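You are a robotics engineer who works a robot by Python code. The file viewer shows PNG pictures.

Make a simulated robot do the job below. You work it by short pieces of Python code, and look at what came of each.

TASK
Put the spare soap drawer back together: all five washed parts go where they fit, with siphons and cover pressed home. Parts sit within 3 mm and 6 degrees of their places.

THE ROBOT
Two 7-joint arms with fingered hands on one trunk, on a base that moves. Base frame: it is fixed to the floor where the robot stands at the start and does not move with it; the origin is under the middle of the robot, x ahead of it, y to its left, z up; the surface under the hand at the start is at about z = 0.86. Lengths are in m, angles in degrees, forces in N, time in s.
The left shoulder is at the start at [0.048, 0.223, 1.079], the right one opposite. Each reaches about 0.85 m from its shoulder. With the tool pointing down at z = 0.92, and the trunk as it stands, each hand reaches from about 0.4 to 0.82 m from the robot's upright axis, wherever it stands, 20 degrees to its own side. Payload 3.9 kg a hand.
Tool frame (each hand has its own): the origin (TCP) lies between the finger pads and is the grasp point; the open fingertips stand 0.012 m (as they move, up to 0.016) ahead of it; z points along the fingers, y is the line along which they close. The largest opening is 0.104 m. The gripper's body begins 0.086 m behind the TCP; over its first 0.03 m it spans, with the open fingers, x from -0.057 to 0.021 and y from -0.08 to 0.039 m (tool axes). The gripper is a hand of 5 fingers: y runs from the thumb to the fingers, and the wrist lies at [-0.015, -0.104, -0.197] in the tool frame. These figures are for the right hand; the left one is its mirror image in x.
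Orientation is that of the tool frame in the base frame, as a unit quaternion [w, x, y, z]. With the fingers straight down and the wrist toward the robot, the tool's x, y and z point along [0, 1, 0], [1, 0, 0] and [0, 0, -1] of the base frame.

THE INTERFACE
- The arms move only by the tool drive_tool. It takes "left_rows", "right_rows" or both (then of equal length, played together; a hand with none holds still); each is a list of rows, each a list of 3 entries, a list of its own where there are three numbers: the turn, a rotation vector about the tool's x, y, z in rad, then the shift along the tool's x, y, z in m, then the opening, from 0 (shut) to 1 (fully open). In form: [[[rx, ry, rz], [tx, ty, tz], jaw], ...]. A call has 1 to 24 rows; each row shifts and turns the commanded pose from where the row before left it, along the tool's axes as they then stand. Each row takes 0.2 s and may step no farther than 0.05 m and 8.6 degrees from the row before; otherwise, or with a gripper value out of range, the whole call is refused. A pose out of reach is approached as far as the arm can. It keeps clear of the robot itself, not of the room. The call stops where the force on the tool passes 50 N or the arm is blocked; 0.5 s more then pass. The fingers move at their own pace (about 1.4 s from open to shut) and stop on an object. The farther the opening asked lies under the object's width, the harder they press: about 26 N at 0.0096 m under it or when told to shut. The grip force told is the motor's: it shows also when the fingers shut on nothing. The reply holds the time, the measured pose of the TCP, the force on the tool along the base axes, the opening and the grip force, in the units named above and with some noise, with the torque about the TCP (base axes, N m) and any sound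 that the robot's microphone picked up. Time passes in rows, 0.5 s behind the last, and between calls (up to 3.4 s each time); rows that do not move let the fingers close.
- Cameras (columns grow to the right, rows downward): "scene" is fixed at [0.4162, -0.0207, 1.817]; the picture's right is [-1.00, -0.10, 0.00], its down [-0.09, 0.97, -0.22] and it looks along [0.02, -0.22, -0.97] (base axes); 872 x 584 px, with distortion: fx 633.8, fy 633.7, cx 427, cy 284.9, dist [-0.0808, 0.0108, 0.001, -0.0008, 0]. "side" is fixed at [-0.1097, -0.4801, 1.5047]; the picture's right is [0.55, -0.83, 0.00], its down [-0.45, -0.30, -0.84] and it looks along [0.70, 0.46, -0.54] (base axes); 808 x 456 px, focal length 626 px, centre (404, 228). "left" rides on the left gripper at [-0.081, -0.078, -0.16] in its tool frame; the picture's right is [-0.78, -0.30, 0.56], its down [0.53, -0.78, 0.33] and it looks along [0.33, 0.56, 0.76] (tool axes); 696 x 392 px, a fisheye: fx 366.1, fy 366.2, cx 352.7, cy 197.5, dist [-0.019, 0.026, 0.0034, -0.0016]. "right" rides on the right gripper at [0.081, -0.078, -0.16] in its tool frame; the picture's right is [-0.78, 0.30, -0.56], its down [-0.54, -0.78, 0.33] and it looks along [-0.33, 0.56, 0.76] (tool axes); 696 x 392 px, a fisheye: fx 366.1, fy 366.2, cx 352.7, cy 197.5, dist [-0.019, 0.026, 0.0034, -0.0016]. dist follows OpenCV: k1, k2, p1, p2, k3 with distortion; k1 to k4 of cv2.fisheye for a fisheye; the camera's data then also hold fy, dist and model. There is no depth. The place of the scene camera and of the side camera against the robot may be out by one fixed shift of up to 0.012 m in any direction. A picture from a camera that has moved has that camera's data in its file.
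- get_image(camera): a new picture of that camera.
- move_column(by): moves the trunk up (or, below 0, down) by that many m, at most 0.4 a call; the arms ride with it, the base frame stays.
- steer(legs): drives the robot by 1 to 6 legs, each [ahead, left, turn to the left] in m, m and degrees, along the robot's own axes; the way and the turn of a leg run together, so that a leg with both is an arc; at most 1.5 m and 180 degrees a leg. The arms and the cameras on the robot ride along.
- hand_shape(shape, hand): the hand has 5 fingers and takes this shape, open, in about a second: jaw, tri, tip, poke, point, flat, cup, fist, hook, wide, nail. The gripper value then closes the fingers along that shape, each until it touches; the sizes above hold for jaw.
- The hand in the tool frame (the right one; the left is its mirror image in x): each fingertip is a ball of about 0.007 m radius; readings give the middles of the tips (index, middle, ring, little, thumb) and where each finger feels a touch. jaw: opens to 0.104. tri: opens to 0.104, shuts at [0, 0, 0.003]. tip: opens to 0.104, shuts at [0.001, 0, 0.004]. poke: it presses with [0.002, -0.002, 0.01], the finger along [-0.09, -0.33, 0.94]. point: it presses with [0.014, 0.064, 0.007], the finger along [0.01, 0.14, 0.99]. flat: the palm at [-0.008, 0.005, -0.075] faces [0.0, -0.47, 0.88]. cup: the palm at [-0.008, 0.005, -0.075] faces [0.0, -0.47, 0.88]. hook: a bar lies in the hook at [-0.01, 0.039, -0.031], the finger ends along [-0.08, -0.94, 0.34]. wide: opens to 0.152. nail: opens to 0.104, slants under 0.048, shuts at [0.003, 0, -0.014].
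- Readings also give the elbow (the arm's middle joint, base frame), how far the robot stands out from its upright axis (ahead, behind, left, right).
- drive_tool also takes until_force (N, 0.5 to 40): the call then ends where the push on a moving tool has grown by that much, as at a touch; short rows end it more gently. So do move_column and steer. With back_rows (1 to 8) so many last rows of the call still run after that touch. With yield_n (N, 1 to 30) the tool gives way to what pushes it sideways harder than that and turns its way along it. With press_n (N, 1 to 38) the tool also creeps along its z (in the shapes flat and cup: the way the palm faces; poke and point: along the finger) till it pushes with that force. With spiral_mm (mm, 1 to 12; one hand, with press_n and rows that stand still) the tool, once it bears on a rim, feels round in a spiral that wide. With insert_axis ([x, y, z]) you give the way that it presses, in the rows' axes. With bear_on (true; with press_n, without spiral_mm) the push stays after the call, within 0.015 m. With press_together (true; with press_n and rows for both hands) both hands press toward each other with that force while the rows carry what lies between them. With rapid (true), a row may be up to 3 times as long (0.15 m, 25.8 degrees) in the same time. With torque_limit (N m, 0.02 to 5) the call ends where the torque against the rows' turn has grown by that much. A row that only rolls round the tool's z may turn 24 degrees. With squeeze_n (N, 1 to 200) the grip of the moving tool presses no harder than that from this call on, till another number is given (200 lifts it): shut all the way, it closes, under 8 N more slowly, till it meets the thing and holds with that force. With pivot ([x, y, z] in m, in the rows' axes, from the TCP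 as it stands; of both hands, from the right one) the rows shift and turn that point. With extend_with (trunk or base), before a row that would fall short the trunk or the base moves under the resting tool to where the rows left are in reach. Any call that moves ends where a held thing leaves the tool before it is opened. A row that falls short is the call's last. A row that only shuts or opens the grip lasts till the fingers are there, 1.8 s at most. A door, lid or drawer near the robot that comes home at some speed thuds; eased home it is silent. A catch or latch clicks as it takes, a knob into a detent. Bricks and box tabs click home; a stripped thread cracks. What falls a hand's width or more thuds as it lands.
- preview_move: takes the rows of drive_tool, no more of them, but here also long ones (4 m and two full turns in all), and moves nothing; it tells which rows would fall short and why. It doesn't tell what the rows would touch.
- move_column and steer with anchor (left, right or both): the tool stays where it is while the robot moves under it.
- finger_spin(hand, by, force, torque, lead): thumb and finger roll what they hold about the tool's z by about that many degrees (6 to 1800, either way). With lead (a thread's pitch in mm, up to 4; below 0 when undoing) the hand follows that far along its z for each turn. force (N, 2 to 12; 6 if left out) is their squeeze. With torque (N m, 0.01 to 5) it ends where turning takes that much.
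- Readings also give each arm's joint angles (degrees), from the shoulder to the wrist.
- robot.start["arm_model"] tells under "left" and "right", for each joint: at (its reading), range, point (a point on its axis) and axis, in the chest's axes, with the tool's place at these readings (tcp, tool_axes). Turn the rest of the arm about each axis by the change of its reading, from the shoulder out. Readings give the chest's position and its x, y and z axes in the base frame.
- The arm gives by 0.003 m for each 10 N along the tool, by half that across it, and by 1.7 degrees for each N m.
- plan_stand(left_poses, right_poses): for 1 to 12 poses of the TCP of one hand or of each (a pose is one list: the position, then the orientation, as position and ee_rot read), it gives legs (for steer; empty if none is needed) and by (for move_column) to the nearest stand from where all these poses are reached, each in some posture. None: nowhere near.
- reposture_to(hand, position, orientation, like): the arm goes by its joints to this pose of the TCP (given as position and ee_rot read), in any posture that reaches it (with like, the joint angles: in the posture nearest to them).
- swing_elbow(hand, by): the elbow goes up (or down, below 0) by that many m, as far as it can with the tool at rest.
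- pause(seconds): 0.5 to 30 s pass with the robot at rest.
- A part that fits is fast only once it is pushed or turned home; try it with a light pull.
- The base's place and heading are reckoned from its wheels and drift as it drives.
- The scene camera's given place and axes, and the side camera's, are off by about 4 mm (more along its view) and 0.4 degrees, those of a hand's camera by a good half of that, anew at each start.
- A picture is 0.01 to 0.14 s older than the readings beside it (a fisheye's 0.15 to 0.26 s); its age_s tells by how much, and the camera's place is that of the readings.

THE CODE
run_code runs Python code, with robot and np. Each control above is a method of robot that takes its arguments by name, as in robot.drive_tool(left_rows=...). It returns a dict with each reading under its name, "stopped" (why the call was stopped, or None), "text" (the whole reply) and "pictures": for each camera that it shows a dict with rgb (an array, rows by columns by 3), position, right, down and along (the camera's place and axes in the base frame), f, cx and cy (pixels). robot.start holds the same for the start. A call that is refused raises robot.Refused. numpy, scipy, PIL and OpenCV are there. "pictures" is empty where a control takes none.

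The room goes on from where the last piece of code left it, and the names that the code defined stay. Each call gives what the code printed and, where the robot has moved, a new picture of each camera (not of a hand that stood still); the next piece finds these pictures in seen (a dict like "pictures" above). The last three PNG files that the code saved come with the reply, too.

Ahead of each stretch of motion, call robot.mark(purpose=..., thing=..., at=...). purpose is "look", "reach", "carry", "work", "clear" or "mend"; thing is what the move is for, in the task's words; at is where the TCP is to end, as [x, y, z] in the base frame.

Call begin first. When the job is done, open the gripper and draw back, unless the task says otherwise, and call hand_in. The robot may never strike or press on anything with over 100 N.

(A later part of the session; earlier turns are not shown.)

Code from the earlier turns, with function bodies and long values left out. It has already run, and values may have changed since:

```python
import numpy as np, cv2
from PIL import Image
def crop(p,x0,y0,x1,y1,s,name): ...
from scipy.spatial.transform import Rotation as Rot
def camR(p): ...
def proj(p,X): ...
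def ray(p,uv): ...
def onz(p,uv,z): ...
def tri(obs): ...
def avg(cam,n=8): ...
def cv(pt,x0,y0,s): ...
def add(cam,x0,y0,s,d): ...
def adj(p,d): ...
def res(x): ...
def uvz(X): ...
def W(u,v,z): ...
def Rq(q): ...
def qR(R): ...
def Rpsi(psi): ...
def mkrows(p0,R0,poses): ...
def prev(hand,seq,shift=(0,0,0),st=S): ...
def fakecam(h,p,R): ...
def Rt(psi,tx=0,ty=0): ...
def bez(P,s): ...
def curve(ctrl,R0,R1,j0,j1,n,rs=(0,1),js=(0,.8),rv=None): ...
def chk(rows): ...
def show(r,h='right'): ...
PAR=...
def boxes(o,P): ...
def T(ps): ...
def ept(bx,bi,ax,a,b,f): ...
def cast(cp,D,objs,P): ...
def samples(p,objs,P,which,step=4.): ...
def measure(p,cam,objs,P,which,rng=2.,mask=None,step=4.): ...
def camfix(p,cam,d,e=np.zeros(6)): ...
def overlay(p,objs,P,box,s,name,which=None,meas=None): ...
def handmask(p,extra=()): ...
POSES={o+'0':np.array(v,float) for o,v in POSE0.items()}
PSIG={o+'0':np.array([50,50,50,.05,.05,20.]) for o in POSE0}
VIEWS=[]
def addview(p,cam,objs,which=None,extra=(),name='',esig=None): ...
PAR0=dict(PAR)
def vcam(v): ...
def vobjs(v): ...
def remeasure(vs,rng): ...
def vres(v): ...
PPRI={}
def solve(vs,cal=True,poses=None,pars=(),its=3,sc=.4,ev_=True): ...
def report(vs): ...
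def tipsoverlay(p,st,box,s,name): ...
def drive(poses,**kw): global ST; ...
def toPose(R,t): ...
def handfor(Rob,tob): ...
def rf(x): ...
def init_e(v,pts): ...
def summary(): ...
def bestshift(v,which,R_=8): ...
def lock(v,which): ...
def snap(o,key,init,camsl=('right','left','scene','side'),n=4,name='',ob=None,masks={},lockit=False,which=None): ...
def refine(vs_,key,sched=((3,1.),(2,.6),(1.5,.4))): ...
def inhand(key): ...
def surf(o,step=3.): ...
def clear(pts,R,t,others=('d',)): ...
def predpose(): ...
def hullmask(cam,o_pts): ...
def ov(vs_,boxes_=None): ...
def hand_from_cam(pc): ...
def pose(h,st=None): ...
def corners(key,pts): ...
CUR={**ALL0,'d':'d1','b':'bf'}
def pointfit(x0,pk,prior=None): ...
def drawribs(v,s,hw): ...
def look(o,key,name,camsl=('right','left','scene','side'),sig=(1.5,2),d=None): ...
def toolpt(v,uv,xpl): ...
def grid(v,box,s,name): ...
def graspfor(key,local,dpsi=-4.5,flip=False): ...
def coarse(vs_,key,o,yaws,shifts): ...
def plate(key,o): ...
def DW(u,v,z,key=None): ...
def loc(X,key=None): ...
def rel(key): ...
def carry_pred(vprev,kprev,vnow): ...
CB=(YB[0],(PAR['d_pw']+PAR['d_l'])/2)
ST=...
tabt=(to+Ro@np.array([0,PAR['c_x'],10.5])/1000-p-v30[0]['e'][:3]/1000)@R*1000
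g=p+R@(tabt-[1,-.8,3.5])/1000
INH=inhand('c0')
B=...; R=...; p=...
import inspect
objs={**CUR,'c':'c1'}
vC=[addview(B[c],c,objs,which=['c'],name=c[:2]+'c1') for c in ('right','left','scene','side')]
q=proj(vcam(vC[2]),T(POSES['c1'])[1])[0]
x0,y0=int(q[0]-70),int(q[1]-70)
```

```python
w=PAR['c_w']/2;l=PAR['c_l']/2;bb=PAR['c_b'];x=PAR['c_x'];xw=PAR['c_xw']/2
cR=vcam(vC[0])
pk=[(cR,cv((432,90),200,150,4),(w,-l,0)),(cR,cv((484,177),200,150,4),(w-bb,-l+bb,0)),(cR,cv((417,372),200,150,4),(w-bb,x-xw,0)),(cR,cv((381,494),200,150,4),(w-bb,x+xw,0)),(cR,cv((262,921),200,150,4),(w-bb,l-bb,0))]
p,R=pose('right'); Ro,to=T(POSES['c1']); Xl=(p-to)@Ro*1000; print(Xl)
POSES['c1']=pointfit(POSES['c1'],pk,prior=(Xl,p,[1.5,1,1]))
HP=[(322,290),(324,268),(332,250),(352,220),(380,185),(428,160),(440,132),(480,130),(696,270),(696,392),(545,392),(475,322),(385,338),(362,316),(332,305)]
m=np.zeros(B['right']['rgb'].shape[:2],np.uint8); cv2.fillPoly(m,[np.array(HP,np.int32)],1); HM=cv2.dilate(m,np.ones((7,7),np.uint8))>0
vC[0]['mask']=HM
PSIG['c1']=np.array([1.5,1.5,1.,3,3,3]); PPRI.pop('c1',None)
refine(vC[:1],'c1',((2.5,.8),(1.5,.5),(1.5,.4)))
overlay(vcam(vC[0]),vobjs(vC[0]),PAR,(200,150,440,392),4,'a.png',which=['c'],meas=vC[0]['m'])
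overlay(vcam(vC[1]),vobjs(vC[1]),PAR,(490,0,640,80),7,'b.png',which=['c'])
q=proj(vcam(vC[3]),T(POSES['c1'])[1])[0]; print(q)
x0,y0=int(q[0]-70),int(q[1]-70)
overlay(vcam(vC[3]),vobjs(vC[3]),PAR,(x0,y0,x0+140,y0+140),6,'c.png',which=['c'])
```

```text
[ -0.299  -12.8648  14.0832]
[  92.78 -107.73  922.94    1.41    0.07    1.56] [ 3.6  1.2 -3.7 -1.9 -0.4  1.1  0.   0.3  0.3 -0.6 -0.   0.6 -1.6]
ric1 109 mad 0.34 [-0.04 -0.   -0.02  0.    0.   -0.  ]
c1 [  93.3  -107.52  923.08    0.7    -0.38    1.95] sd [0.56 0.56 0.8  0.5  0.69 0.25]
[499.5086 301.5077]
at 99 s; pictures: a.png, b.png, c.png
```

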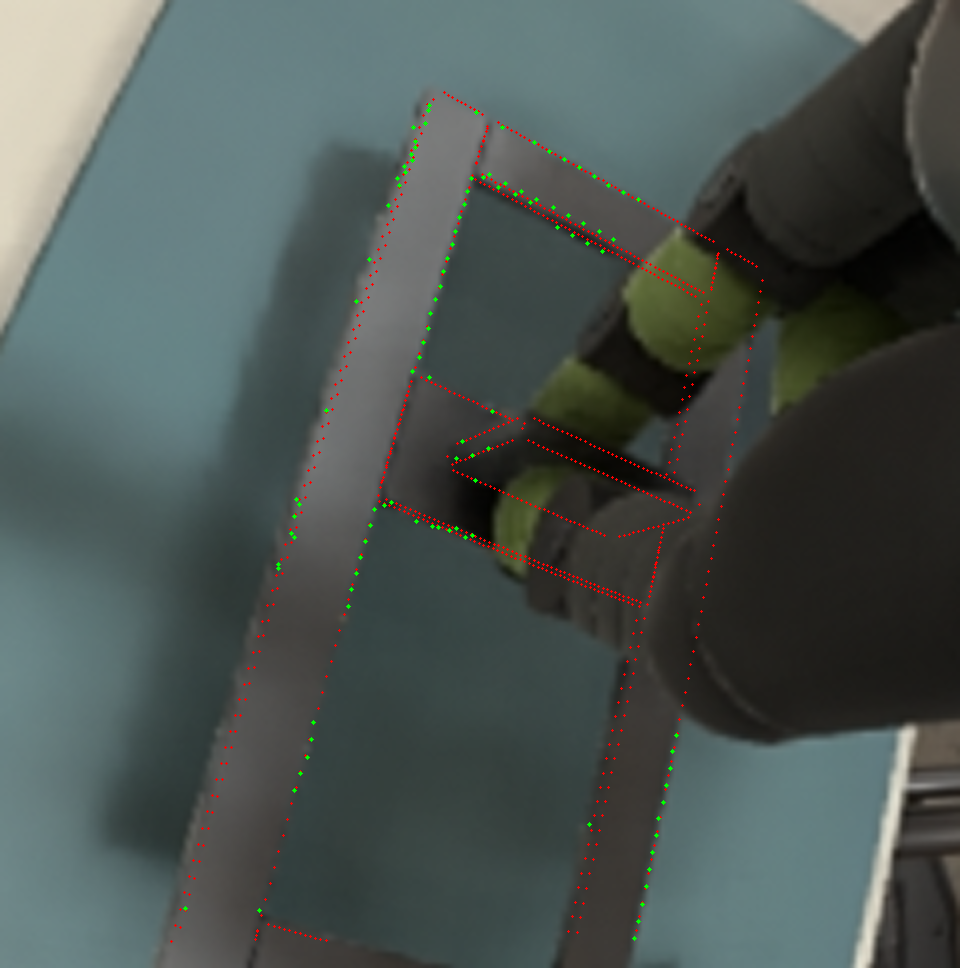

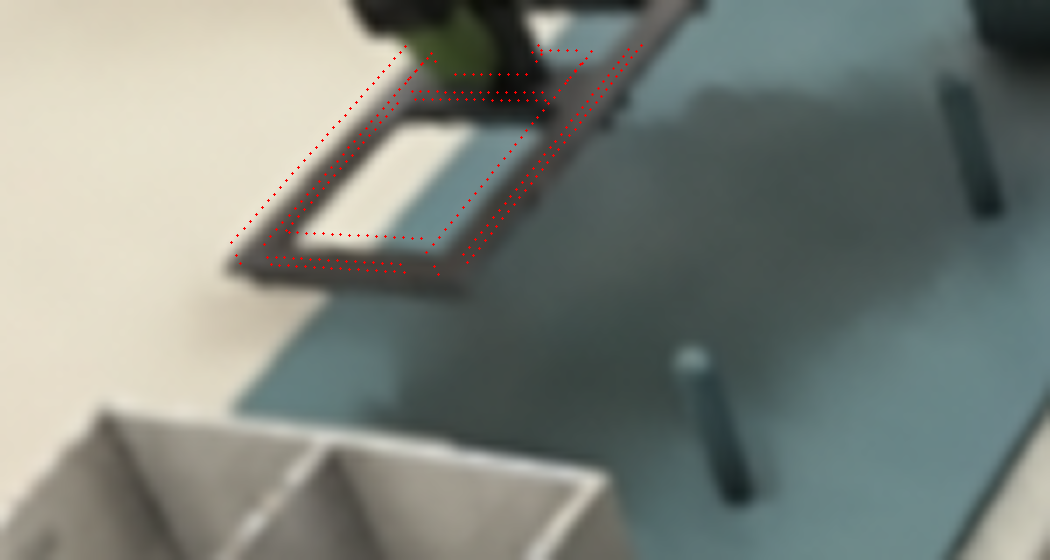

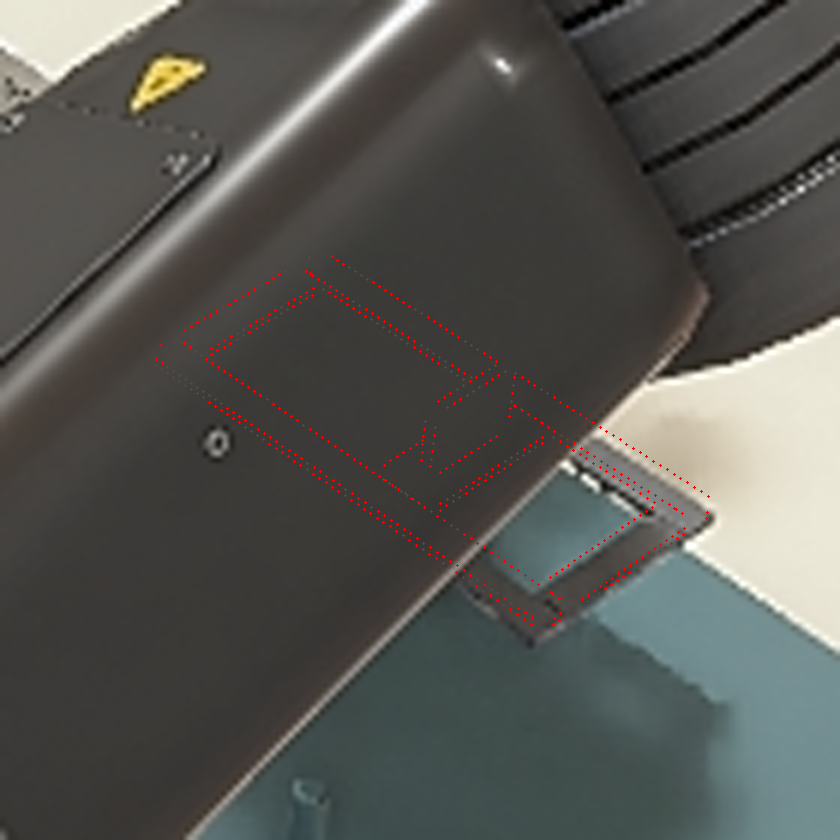

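```python
def polymask(p,polys,d=5):
    m=np.zeros(p['rgb'].shape[:2],np.uint8)
    for poly in polys: cv2.fillPoly(m,[np.array(poly,np.int32)],1)
    return cv2.dilate(m,np.ones((d,d),np.uint8))>0
x0,y0=429,231
vC[3]['mask']=polymask(B['side'],[[cv(q,x0,y0,6) for q in [(0,0),(840,0),(840,320),(650,385),(190,840),(0,840)]]],3)
vC[1]['mask']=polymask(B['left'],[[cv(q,490,0,7) for q in [(340,0),(570,0),(550,95),(440,95)]]],3)
vC[0]['esig']=np.array([2.,2,2,.1,.1,.1])
POSES['c1'][2]-=3; vC[0]['e'][2]-=3; PPRI.pop('c1',None); PSIG['c1']=np.array([3,3,3,3,3,3.])
vv=[vC[0],vC[1],vC[3]]
refine(vv,'c1',((2.5,.8),(1.5,.5),(1.5,.4)))
ov(vv)
```

```text
ric1 143 mad 0.94 [-0.57  0.64 -5.15  0.01 -0.03 -0.  ]
lec1 58 mad 0.41 [ 0.01 -0.12  0.2  -0.05 -0.02 -0.01]
sic1 28 mad 0.42 [-0.  0.  0.  0. -0.  0.]
c1 [  93.61 -106.28  919.4     1.24   -0.64    1.54] sd [0.77 0.58 0.68 0.35 0.5  0.22]
at 99 s; pictures: a.png
```

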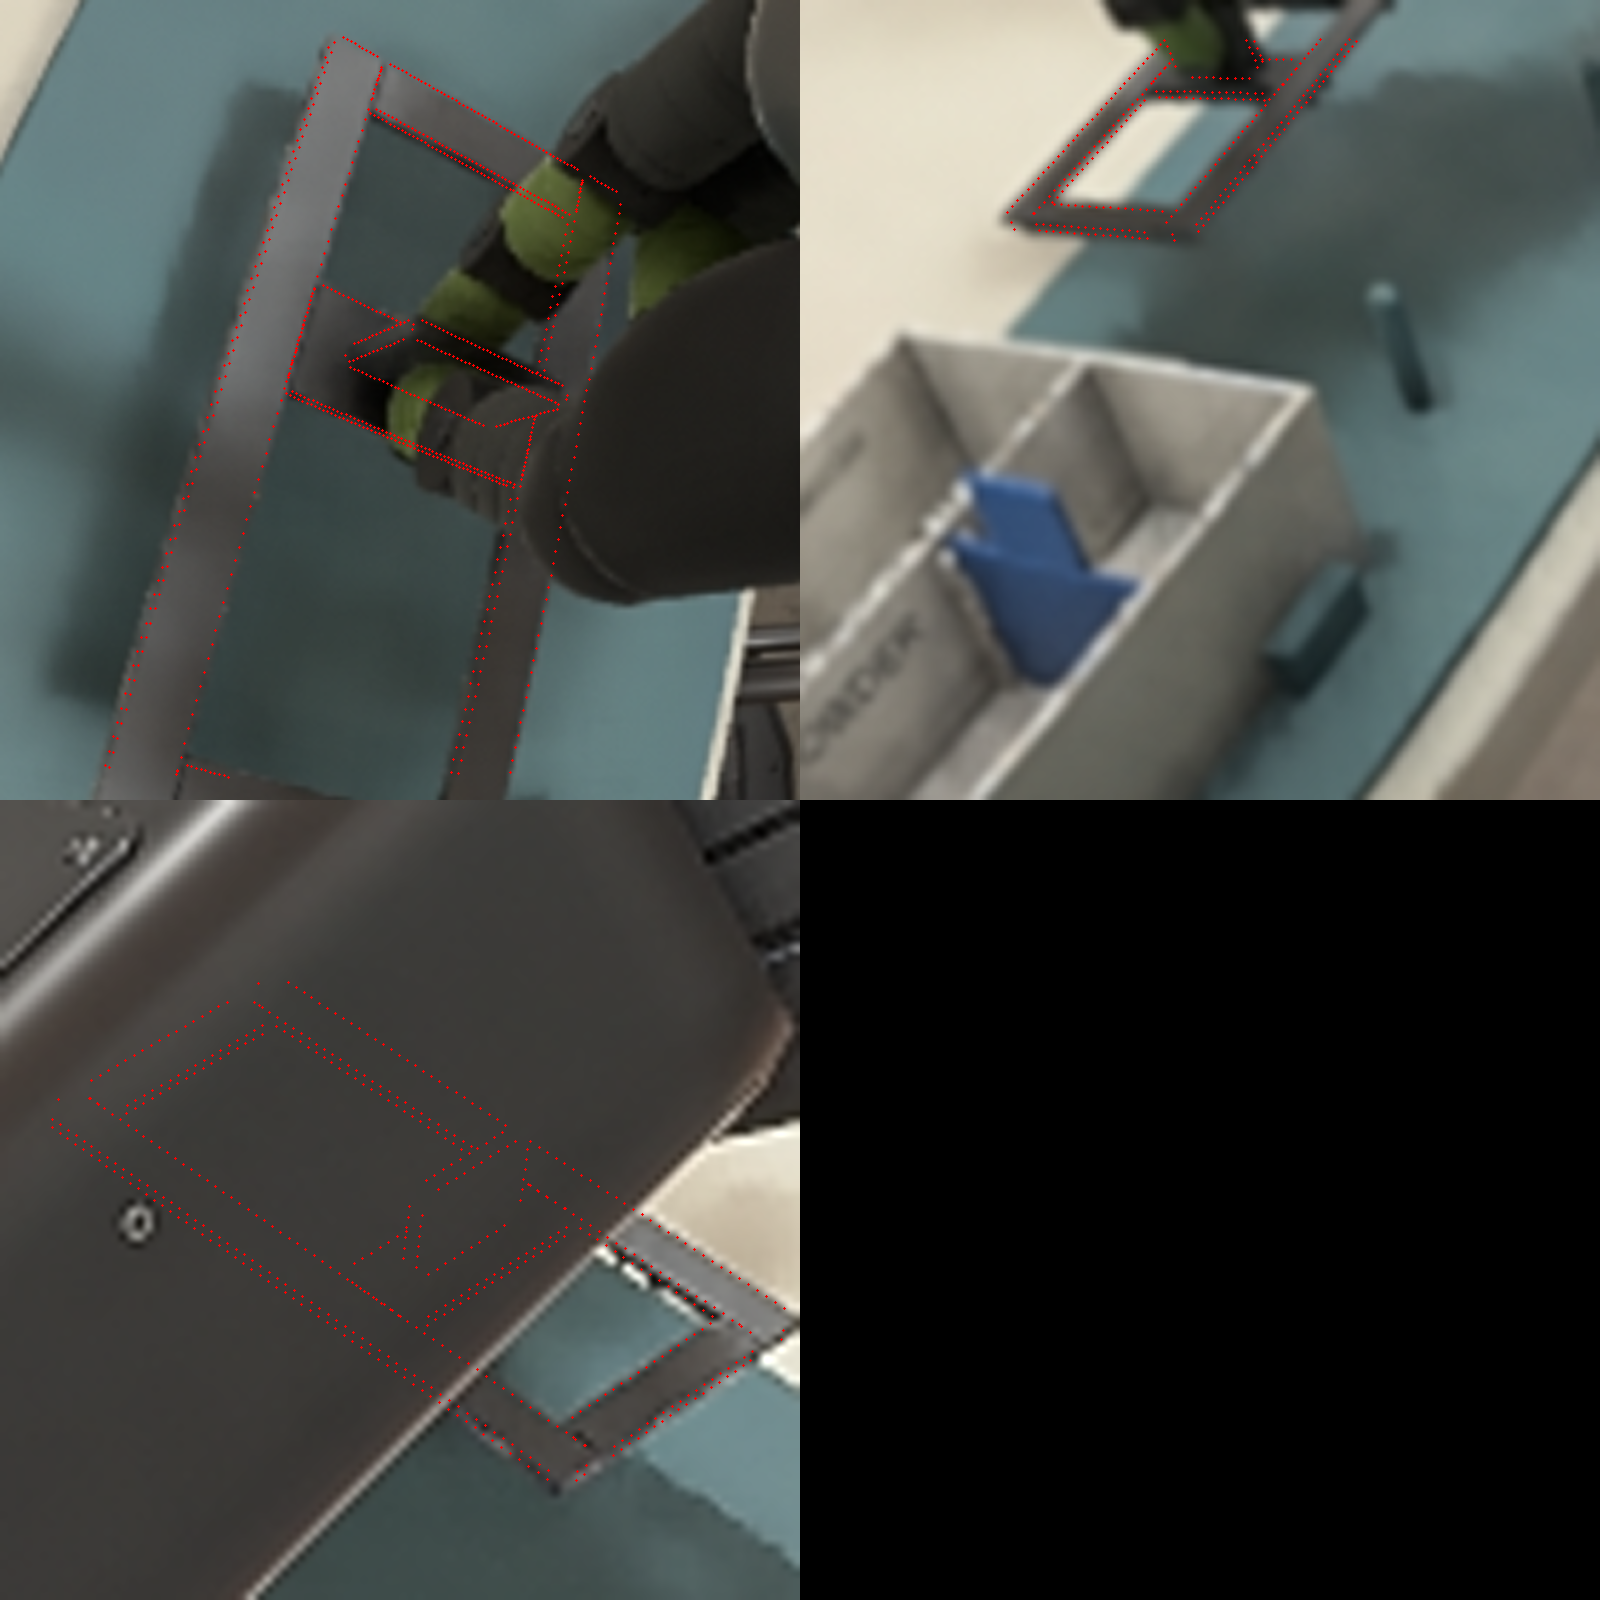

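```python
for i,v in enumerate(VIEWS):
    if 'c' in v['which']: print(i,v['name'],v['cam'],v['objs'].get('c'),v['which'],None if v['mask'] is None else v['mask'].sum(), len(v.get('m',{}).get('c',[[]])[0]))
crop(B['right'],220,160,420,392,6,'a.png')
im=np.array(Image.open('a.png')).astype(float); Image.fromarray(np.clip((im-20)*2.0,0,255).astype(np.uint8)).save('a.png')
crop(B['side'],490,290,560,350,14,'b.png'); crop(B['left'],515,0,600,50,14,'c.png')
```

```text
0 sc0 scene c0 ['d', 'y', 'p', 'c', 'b', 'v'] 13926 153
1 sc1 scene c0 ['d', 'y', 'p', 'c'] None 151
2 si0 side c0 ['d', 'y', 'p', 'c', 'b', 'v'] None 138
3 l0 left c0 ['d', 'y', 'p', 'c', 'b', 'v'] 77544 185
4 r0 right c0 ['d', 'y', 'p', 'c', 'b', 'v'] 73534 137
5 l1 left c0 ['d', 'y', 'p', 'c', 'b', 'v'] 62265 47
6 r1 right c0 ['d', 'y', 'p', 'c', 'b', 'v'] 69950 290
7 r2 right c0 ['p', 'c', 'b'] 68937 280
8 l3 left c0 ['d', 'y', 'p', 'c', 'b', 'v'] 75775 58
12 sc4 scene c0 ['d', 'y', 'p', 'c', 'b', 'v'] 10872 157
33 sc10 scene c0 ['d', 'y', 'p', 'c', 'b'] None 155
101 r30 right c0 ['c'] 81144 98
105 ric1 right c1 ['c'] 65436 143
106 lec1 left c1 ['c'] 421 58
107 scc1 scene c1 ['c'] None 0
108 sic1 side c1 ['c'] 14910 28
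at 99 s; pictures: a.png, b.png, c.png
```

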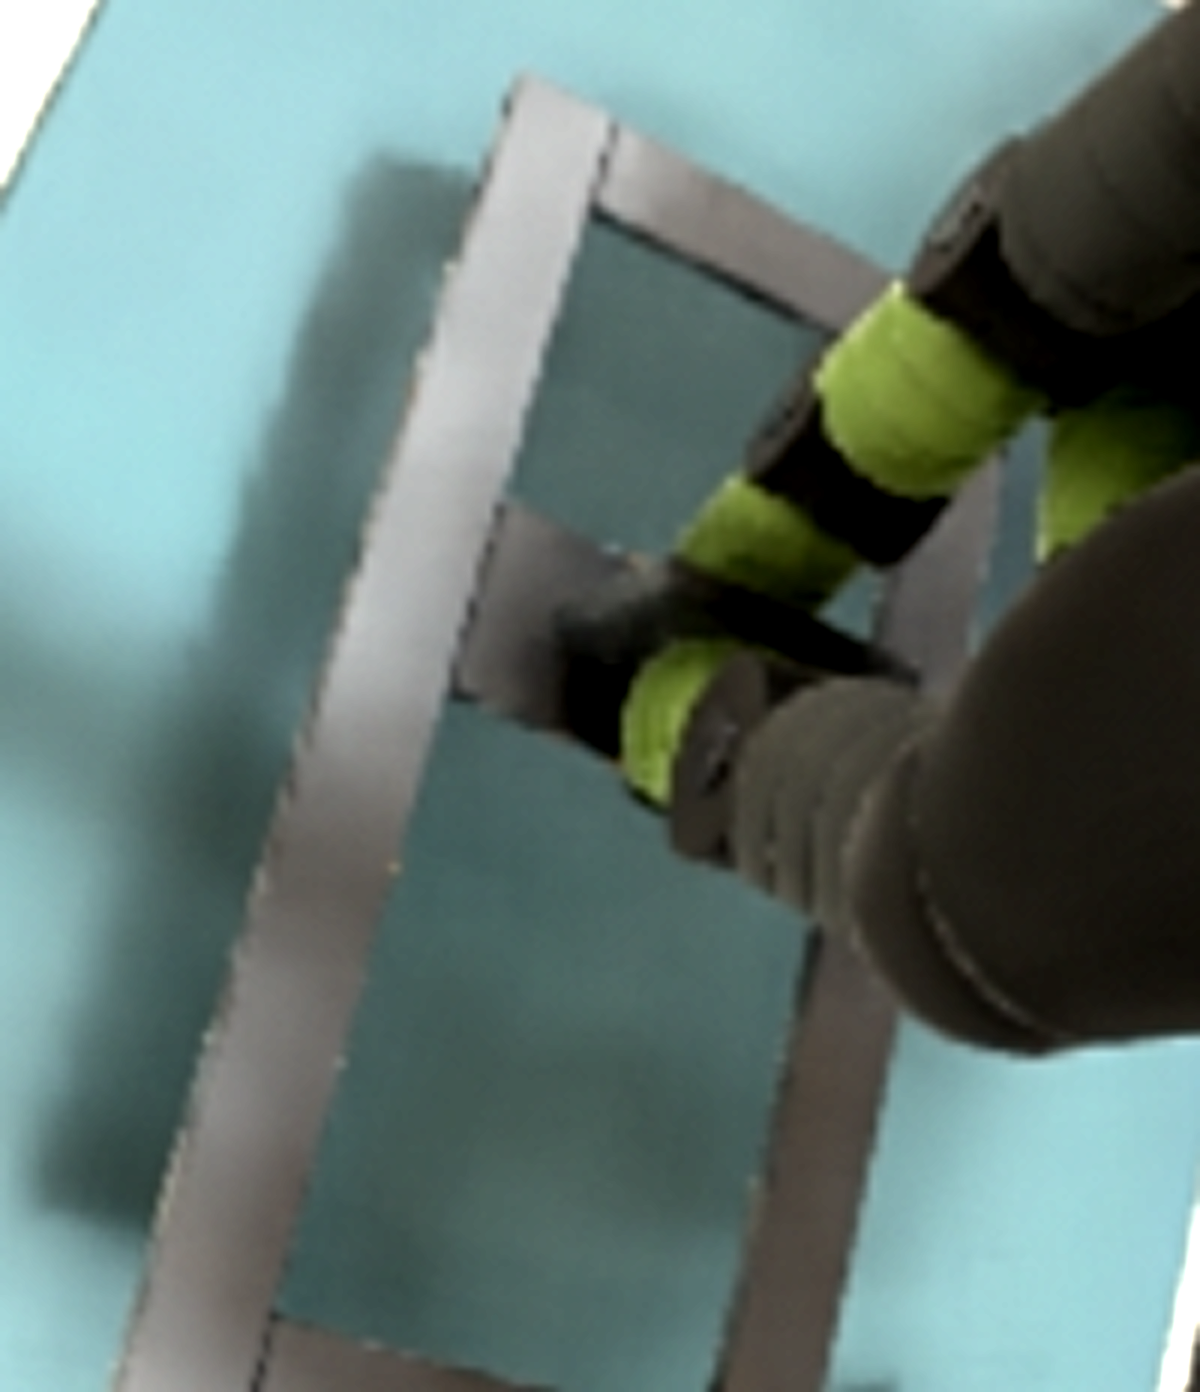

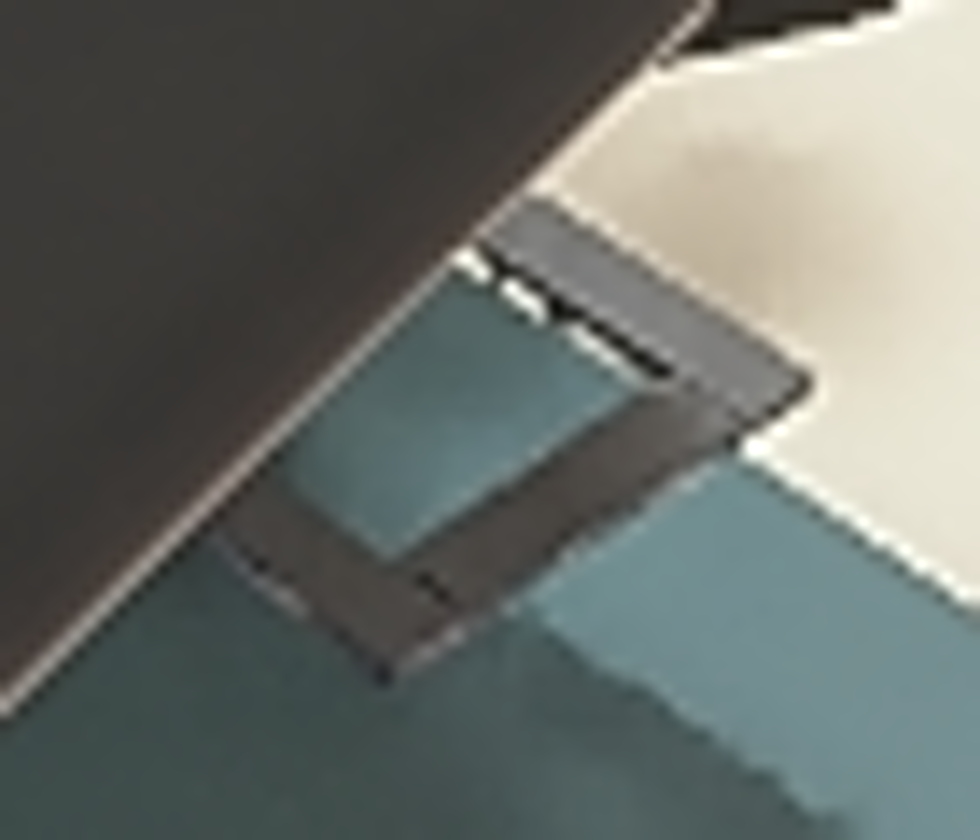

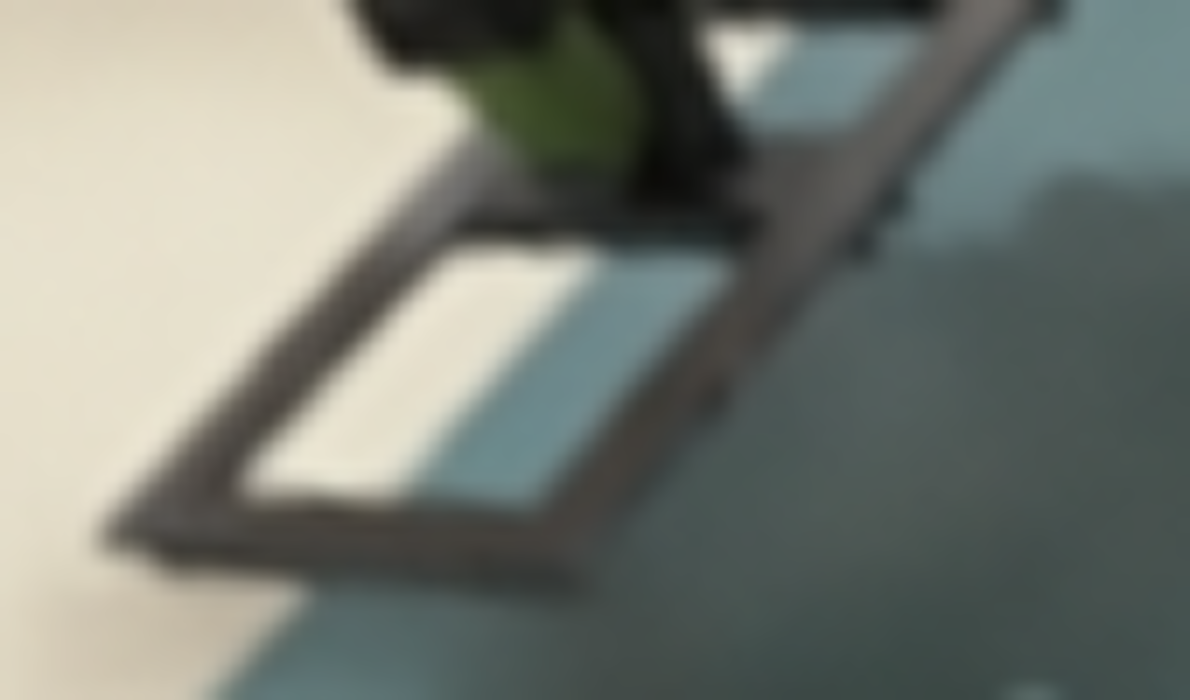

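```python
PARsave=dict(PAR); POSsave={k:v.copy() for k,v in POSES.items()}
vC[0]['esig']=np.array([1.,1,1,.06,.06,.06]); vC[0]['e'][:]=0
POSES['c1']=np.array([93.4,-106.8,920.3,.9,-.4,1.7]); PPRI.pop('c1',None)
def greenmask(p,polys=()):
    return polymask(p,polys)
vs_=[VIEWS[i] for i in (0,1,2,3,4,6,7,12,33)]
tmp=[dict(v,which=['c'],e=v['e'].copy(),esig=np.array([.01]*3+[.001]*3)) for v in vs_]
vv2=tmp+vv
for k in ('c_w','c_l','c_b','c_xw','c_x','c_t'): PAR0.setdefault(k,PAR[k])
for rng,sc in ((3.5,1.),(2.5,.7),(2,.5),(1.5,.4)):
    remeasure(vv2,rng); sd=solve(vv2,cal=False,poses=['c0','c1'],pars=('c_w','c_l','c_b','c_xw','c_x','c_t'),sc=sc)
    print({k:round(float(PAR[k]),2) for k in PAR if k.startswith('c')},np.round(POSES['c0'],2),np.round(POSES['c1'],2))
report(vv2)
ov([vv[0],vv[1],tmp[5],tmp[6]])
```

```text
{'c_w': 62.41, 'c_l': 126.22, 'c_b': 9.52, 'c_x': -11.98, 'c_xw': 18.09, 'c_t': 1.69, 'c_tw': 27.51, 'c_th': 19.76} [  93.7  -106.22  876.77    0.01    0.01   -0.08] [  93.5  -106.8   919.87    1.06    0.21    1.16]
{'c_w': 62.46, 'c_l': 126.25, 'c_b': 9.55, 'c_x': -11.97, 'c_xw': 18.16, 'c_t': 1.4, 'c_tw': 27.51, 'c_th': 19.76} [  93.68 -106.23  876.73    0.01    0.01   -0.08] [  93.29 -106.94  919.71    0.52    0.11    1.13]
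{'c_w': 62.45, 'c_l': 126.22, 'c_b': 9.55, 'c_x': -11.98, 'c_xw': 18.24, 'c_t': 1.1, 'c_tw': 27.51, 'c_th': 19.76} [  93.65 -106.24  876.72    0.01    0.01   -0.09] [  93.08 -107.33  919.57   -0.06    0.39    1.28]
{'c_w': 62.47, 'c_l': 126.21, 'c_b': 9.56, 'c_x': -12.0, 'c_xw': 18.27, 'c_t': 0.92, 'c_tw': 27.51, 'c_th': 19.76} [  93.63 -106.26  876.72    0.01    0.01   -0.09] [  93.02 -107.63  919.61   -0.26    0.34    1.31]
sc0 156 mad 0.24 [-0.  0. -0.  0.  0.  0.]
sc1 154 mad 0.25 [-0.  0. -0.  0.  0.  0.]
si0 139 mad 0.17 [ 0.  0.  0.  0. -0.  0.]
l0 187 mad 0.25 [-0. -0.  0. -0.  0. -0.]
r0 131 mad 0.61 [-0.  0. -0.  0.  0.  0.]
r1 291 mad 0.23 [-0. -0. -0. -0.  0. -0.]
r2 281 mad 0.36 [ 0.01 -0.    0.   -0.   -0.   -0.  ]
sc4 157 mad 0.22 [-0.  0. -0.  0.  0.  0.]
sc10 156 mad 0.25 [-0.  0. -0.  0.  0.  0.]
ric1 169 mad 0.61 [-0.62  0.57 -1.45  0.01 -0.01 -0.01]
lec1 50 mad 0.83 [ 0.04 -0.09  0.17 -0.04 -0.02 -0.  ]
sic1 28 mad 0.40 [ 0.  0.  0.  0. -0. -0.]
at 99 s; pictures: a.png
```

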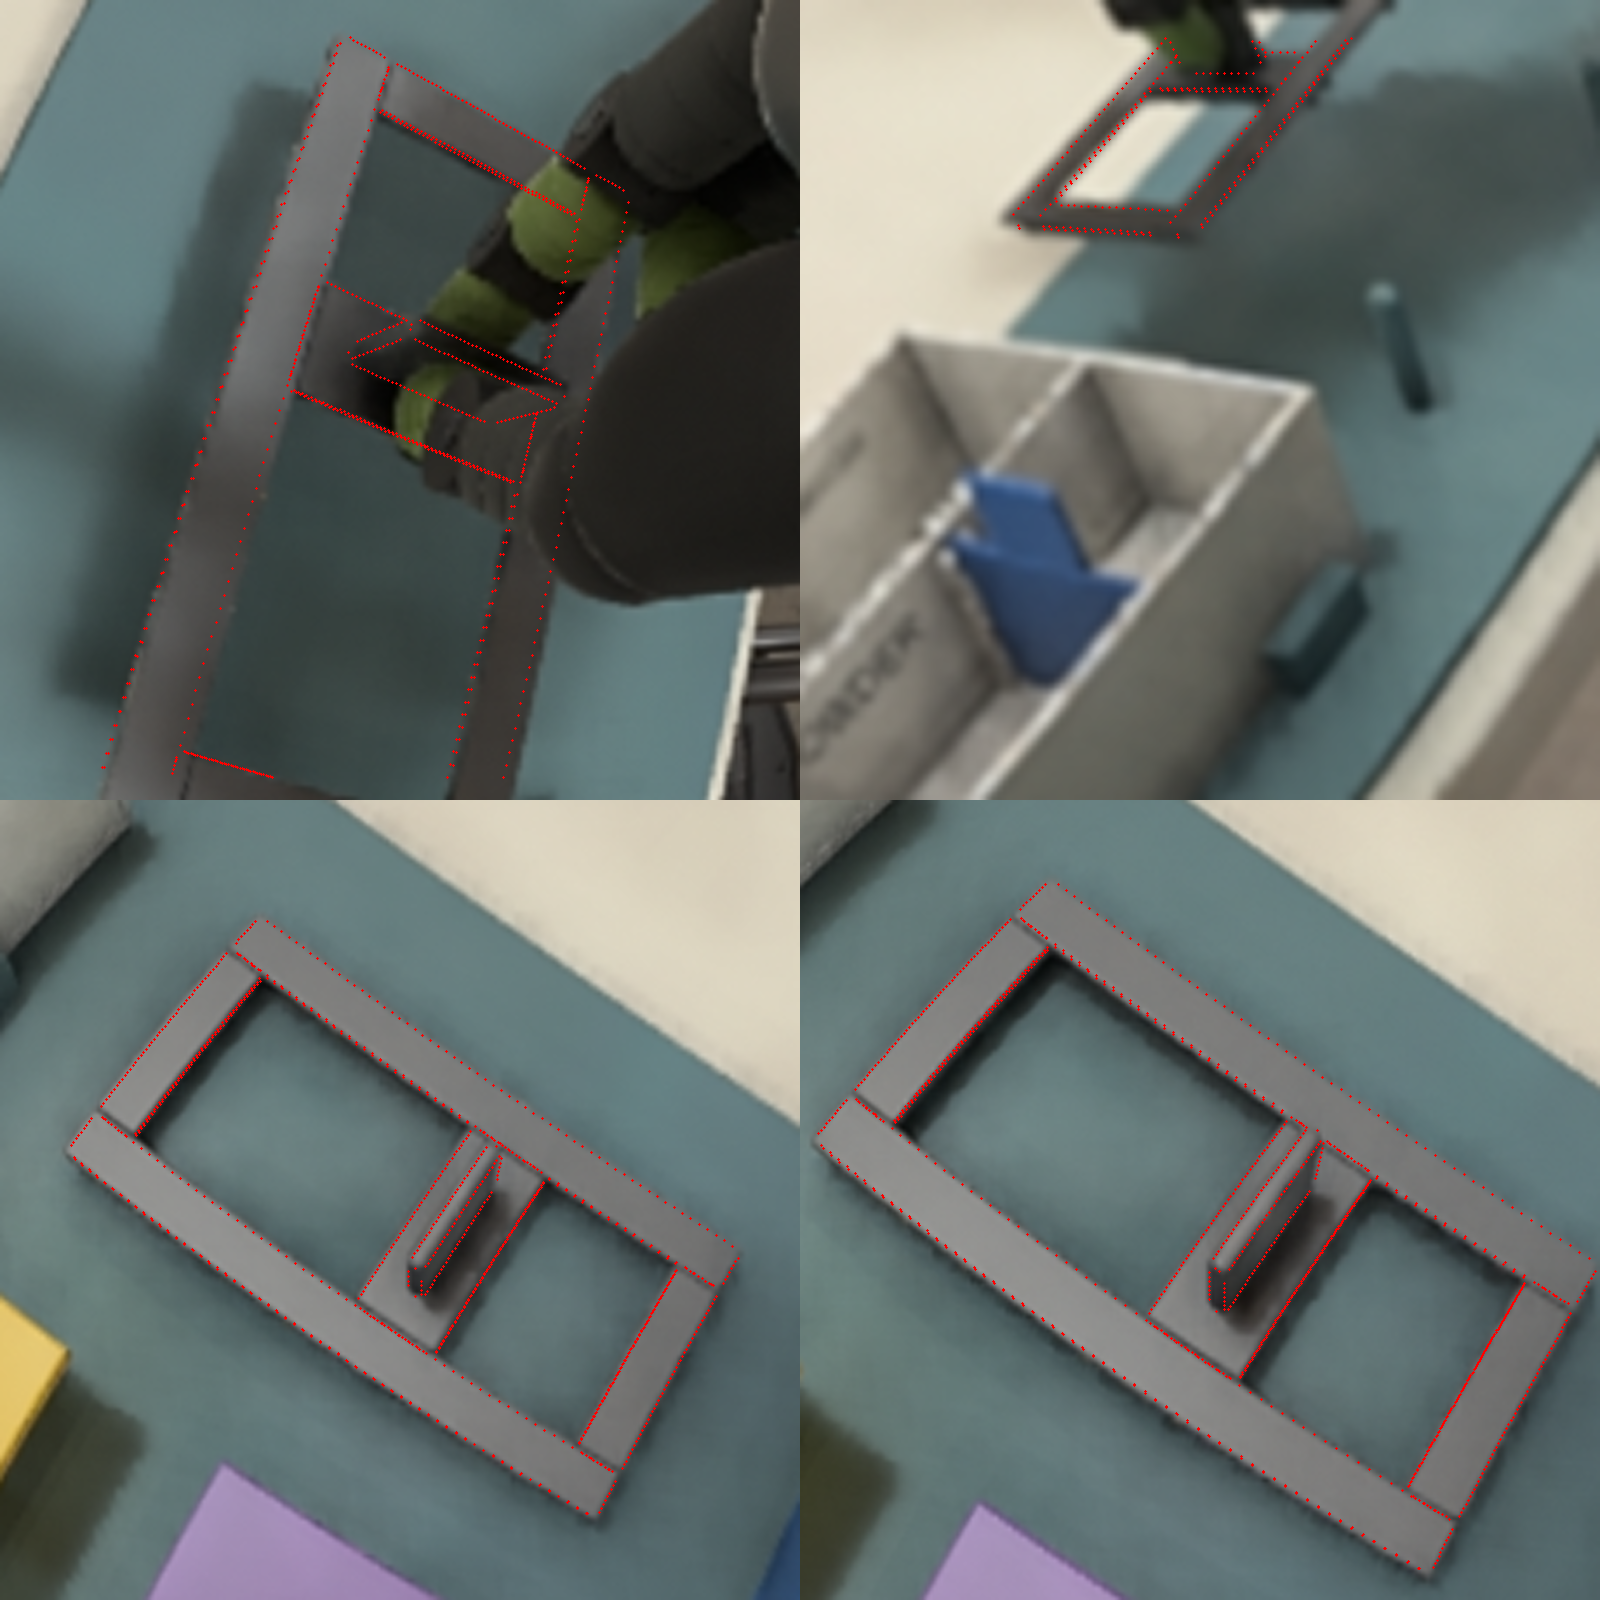

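```python
PAR['c_t']=2.0
w=PAR['c_w']/2;l=PAR['c_l']/2;bb=PAR['c_b'];x=PAR['c_x'];xw=PAR['c_xw']/2
vC[0]['e'][:]=0; cR=vcam(vC[0]); cS=vcam(vC[3]); cL=vcam(vC[1])
k=lambda q:cv(q,220,160,6)
pk=[(cR,k((524,66)),(w,-l,0)),(cR,k((618,120)),(w-bb,-l,0)),(cR,k((592,203)),(w-bb,-l+bb,0)),(cR,k((503,498)),(w-bb,x-xw,0)),(cR,k((455,686)),(w-bb,x+xw,0)),(cR,k((275,1318)),(w-bb,l-bb,0)),
    (cS,cv((812,375),490,290,14),(w,-l,0)),(cS,cv((388,662),490,290,14),(-w,-l,0)),(cL,cv((98,535),515,0,14),(w,l,0))]
POSES['c1']=pointfit(POSES['c1'],pk,prior=(Xl,p,[1.,1,1.]))
overlay(vcam(vC[0]),vobjs(vC[0]),PAR,(220,160,420,392),5,'a.png',which=['c'])
INH=inhand('c1'); print(INH[1]*1000, np.degrees(Rot.from_matrix(INH[0]).as_euler('ZYX')))
Rd=T(POSES[CUR['d']])[0]; Rc=Rd@Rot.from_euler('z',180,degrees=True).as_matrix(); print(CB)
pH,RH=handfor(Rc,DW(CB[0],CB[1],30)); print(uvz(pH),np.degrees(np.arctan2(RH[1,1],RH[0,1])),RH[:,2])
```

```text
[  92.58 -108.07  921.24    0.77   -1.27    2.03] [ 3.4  3.3 -0.9  0.5 -0.3 -0.6 -0.1  0.5 -2.  -0.1  0.3 -0.4  2.  -1.5  3.5 -0.4  0.8 -1.7  0.4  0.8 -0.1]
[ -1.3464 -12.1011  13.8624] [  -6.6096    0.527  -179.4247]
(np.float64(94.39389665125417), np.float64(173.62575445861575))
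[[ 96.  185.8 961.7]] 65.34001639384536 [ 0.0115  0.0065 -0.9999]
at 99 s; pictures: a.png
```

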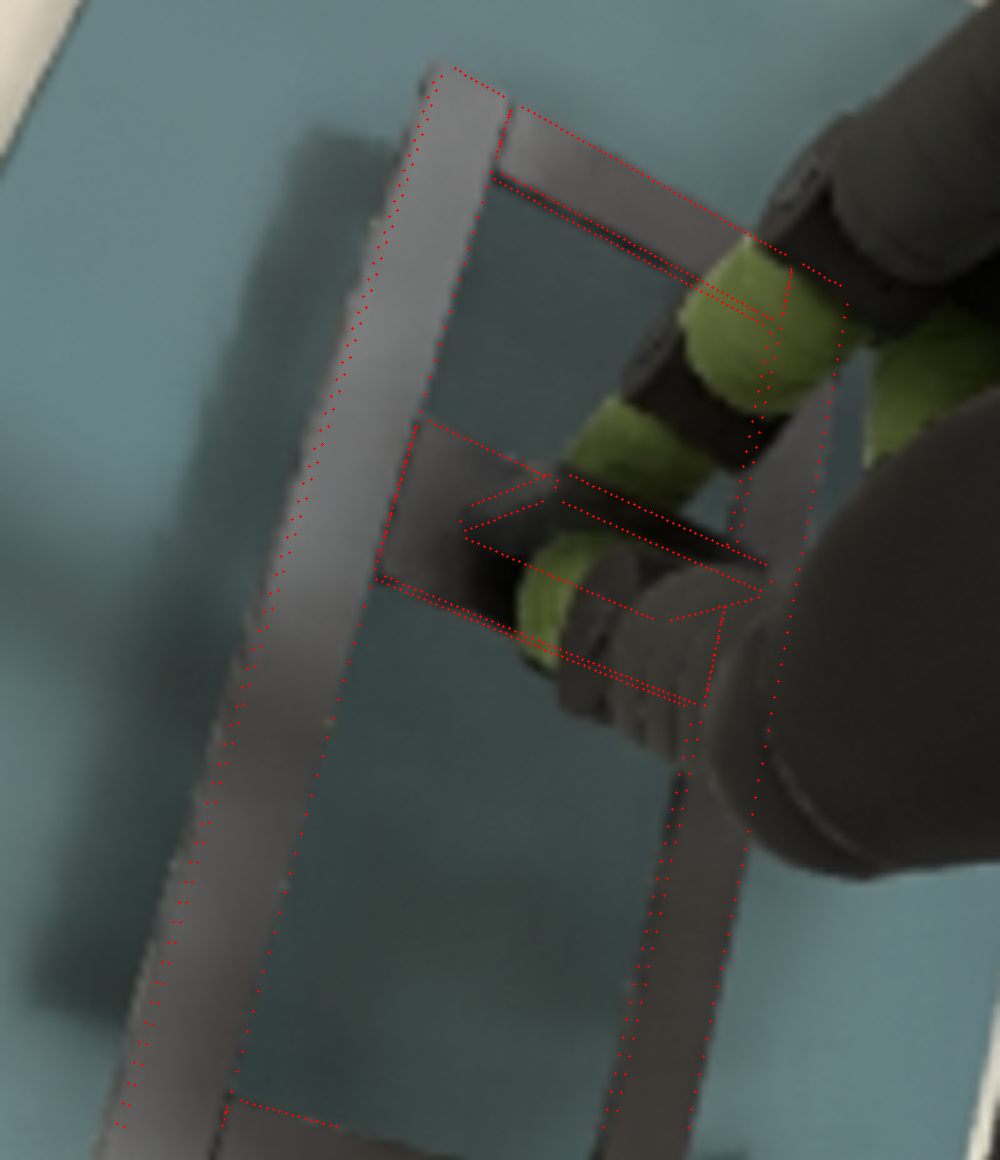

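```python
p,R=pose('right')
pH,RH=handfor(Rc,DW(CB[0],CB[1]-0.5,29))
rv=Rot.from_matrix(R.T@RH).as_rotvec(); print(np.degrees(rv))
if rv[2]>0: rv=rv*(1-2*np.pi/np.linalg.norm(rv))
print(np.degrees(rv))
def carry_poses():
    _e=globals()['ease']; globals()['ease']=lambda n,a=.11:_e(n,a)
    try: ps=curve([p,W(94,-112,1012),W(96,178,1012),pH],R,RH,0,0,24,rv=rv)
    finally: globals()['ease']=_e
    return ps
ps=carry_poses(); rows=mkrows(p,R,ps); print(chk(rows))
S=surf('c'); S=np.r_[S,S[S[:,2]<=0]-[0,0,7]]
for q,Q,j in ps: print(uvz(q)[0],'%.0f'%np.degrees(np.arctan2(Q[1,1],Q[0,1])),np.round(Q[:,2],2),clear(S,Q@INH[0],q+Q@INH[1],others=('d','y','p','b','v')))
print(robot.preview_move(right_rows=rows)['text'])
```

```text
[   0.4271    0.5131 -177.5724]
[   0.4271    0.5131 -177.5724]
(np.float64(0.015283245961803131), np.float64(8.029502934710443))
[  92.9 -119.3  940.2] -110 [ 0.01 -0.   -1.  ] 40.2
[  93.  -114.6  950. ] -104 [ 0.01 -0.   -1.  ] 35.2
[  93.3 -104.2  961.1] -96 [ 0.01 -0.   -1.  ] 30.6
[ 93.5 -91.4 969.5] -88 [ 0.01  0.   -1.  ] 31.3
[ 93.7 -77.6 975.9] -80 [ 0.02  0.   -1.  ] 36.2
[ 93.9 -63.2 981. ] -72 [ 0.02  0.   -1.  ] 40.8
[ 94.1 -48.4 985.1] -64 [ 0.02  0.   -1.  ] 44.5
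[ 94.2 -33.5 988.4] -56 [ 0.02  0.   -1.  ] 41.0
[ 94.4 -18.5 991.1] -48 [ 0.02  0.   -1.  ] 37.8
[ 94.5  -3.3 993.1] -40 [ 0.02  0.   -1.  ] 36.1
[ 94.7  11.9 994.6] -31 [ 0.02  0.   -1.  ] 35.4
[ 94.8  27.1 995.7] -23 [ 0.02  0.   -1.  ] 34.8
[ 94.9  42.4 996.3] -15 [ 0.02  0.   -1.  ] 35.0
[ 95.1  57.7 996.5] -7 [ 0.02  0.   -1.  ] 34.9
[ 95.2  73.  996.2] 1 [ 0.02  0.01 -1.  ] 34.8
[ 95.3  88.2 995.4] 9 [ 0.01  0.01 -1.  ] 33.8
[ 95.4 103.4 994.1] 17 [ 0.01  0.01 -1.  ] 32.2
[ 95.5 118.6 992.2] 25 [ 0.01  0.01 -1.  ] 30.2
[ 95.7 133.7 989.6] 33 [ 0.01  0.01 -1.  ] 29.4
[ 95.8 148.5 986. ] 41 [ 0.01  0.01 -1.  ] 28.9
[ 95.9 163.  981. ] 49 [ 0.01  0.01 -1.  ] 23.9
[ 96.  176.3 973.7] 57 [ 0.01  0.01 -1.  ] 17.6
[ 96.  183.6 965.6] 63 [ 0.01  0.01 -1.  ] 12.4
[ 96.  185.3 960.7] 65 [ 0.01  0.01 -1.  ] 8.1
every row is in reach
right fingertips at the last pose, as now bent (base frame): [[0.637, 0.078, 0.954], [0.643, 0.065, 1.016], [0.657, 0.056, 1.024], [0.667, 0.05, 1.029], [0.633, 0.064, 0.955]]
at 99 s; pictures: scene, side
```

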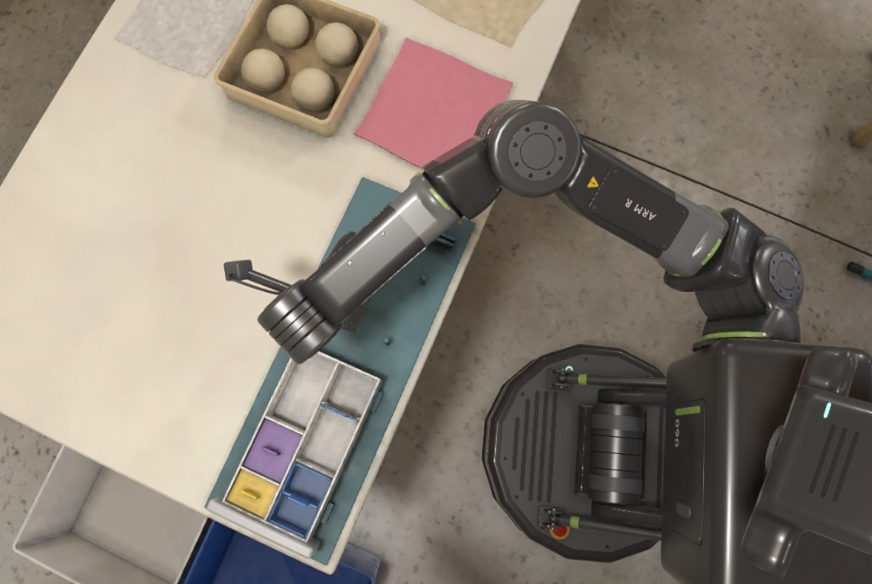

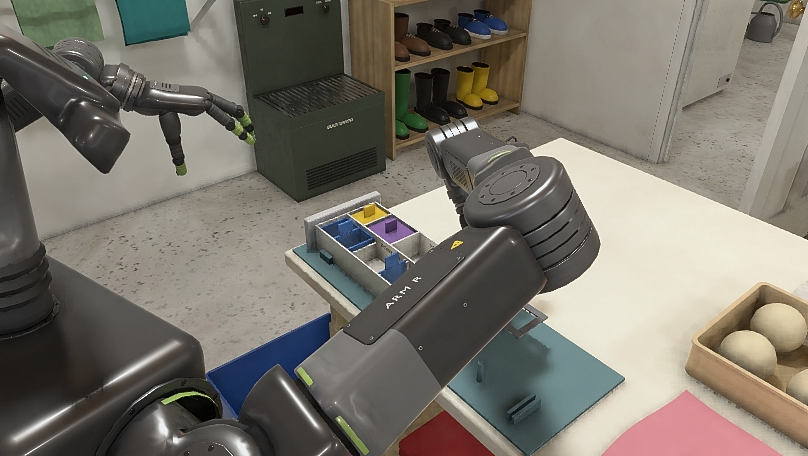

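```python
robot.mark(purpose='carry',thing='cover',at=[float(a) for a in pH])
drive(ps)
B2={c:avg(c,4) for c in ('right','left','scene','side')}
POSES['c2']=predpose(); rel('c2')
objs={**CUR,'c':'c2'}
vD=[addview(B2[c],c,objs,which=['d','c'],name=c[:2]+'c2') for c in ('right','left','scene','side')]
vD[0]['mask']=HM
for v in vD[1:]: v['mask']=None
ov(vD)
```

```text
t 104.1 stopped None
right uvz [ 98.3 186.  960.2] psi 65.40 z axis [ 0.0052  0.005  -1.    ] F [0.0, 0.3, -0.4] T [0.03, 0.03, 0.0] w 0.0012 grip 6.4
 tips [[0.0024, 0.0071, 0.0039], [-0.0093, -0.0014, -0.0576], [-0.0252, -0.0041, -0.0656], [-0.0373, -0.005, -0.0707], [0.0002, -0.007, 0.0029]] 
 joints [104.1, 4.3, -87.5, 47.8, 107.6, -61.8, -24.5] chest [0.0097, 0.0016, 1.0857] base [-0.0008, 0.0001, -0.1]
 > right_touch: [[0.0007, 0.0027, 0.004], -, -, -, [0.0005, -0.0023, 0.0031]]
 > right joints allow a turn about the tool's z of: [110.0, -20.0]
c2 in drawer frame [ 98.36 173.97  27.75] rot [  0.69   0.25 179.97]
at 104 s; pictures: scene, right, side, a.png
```

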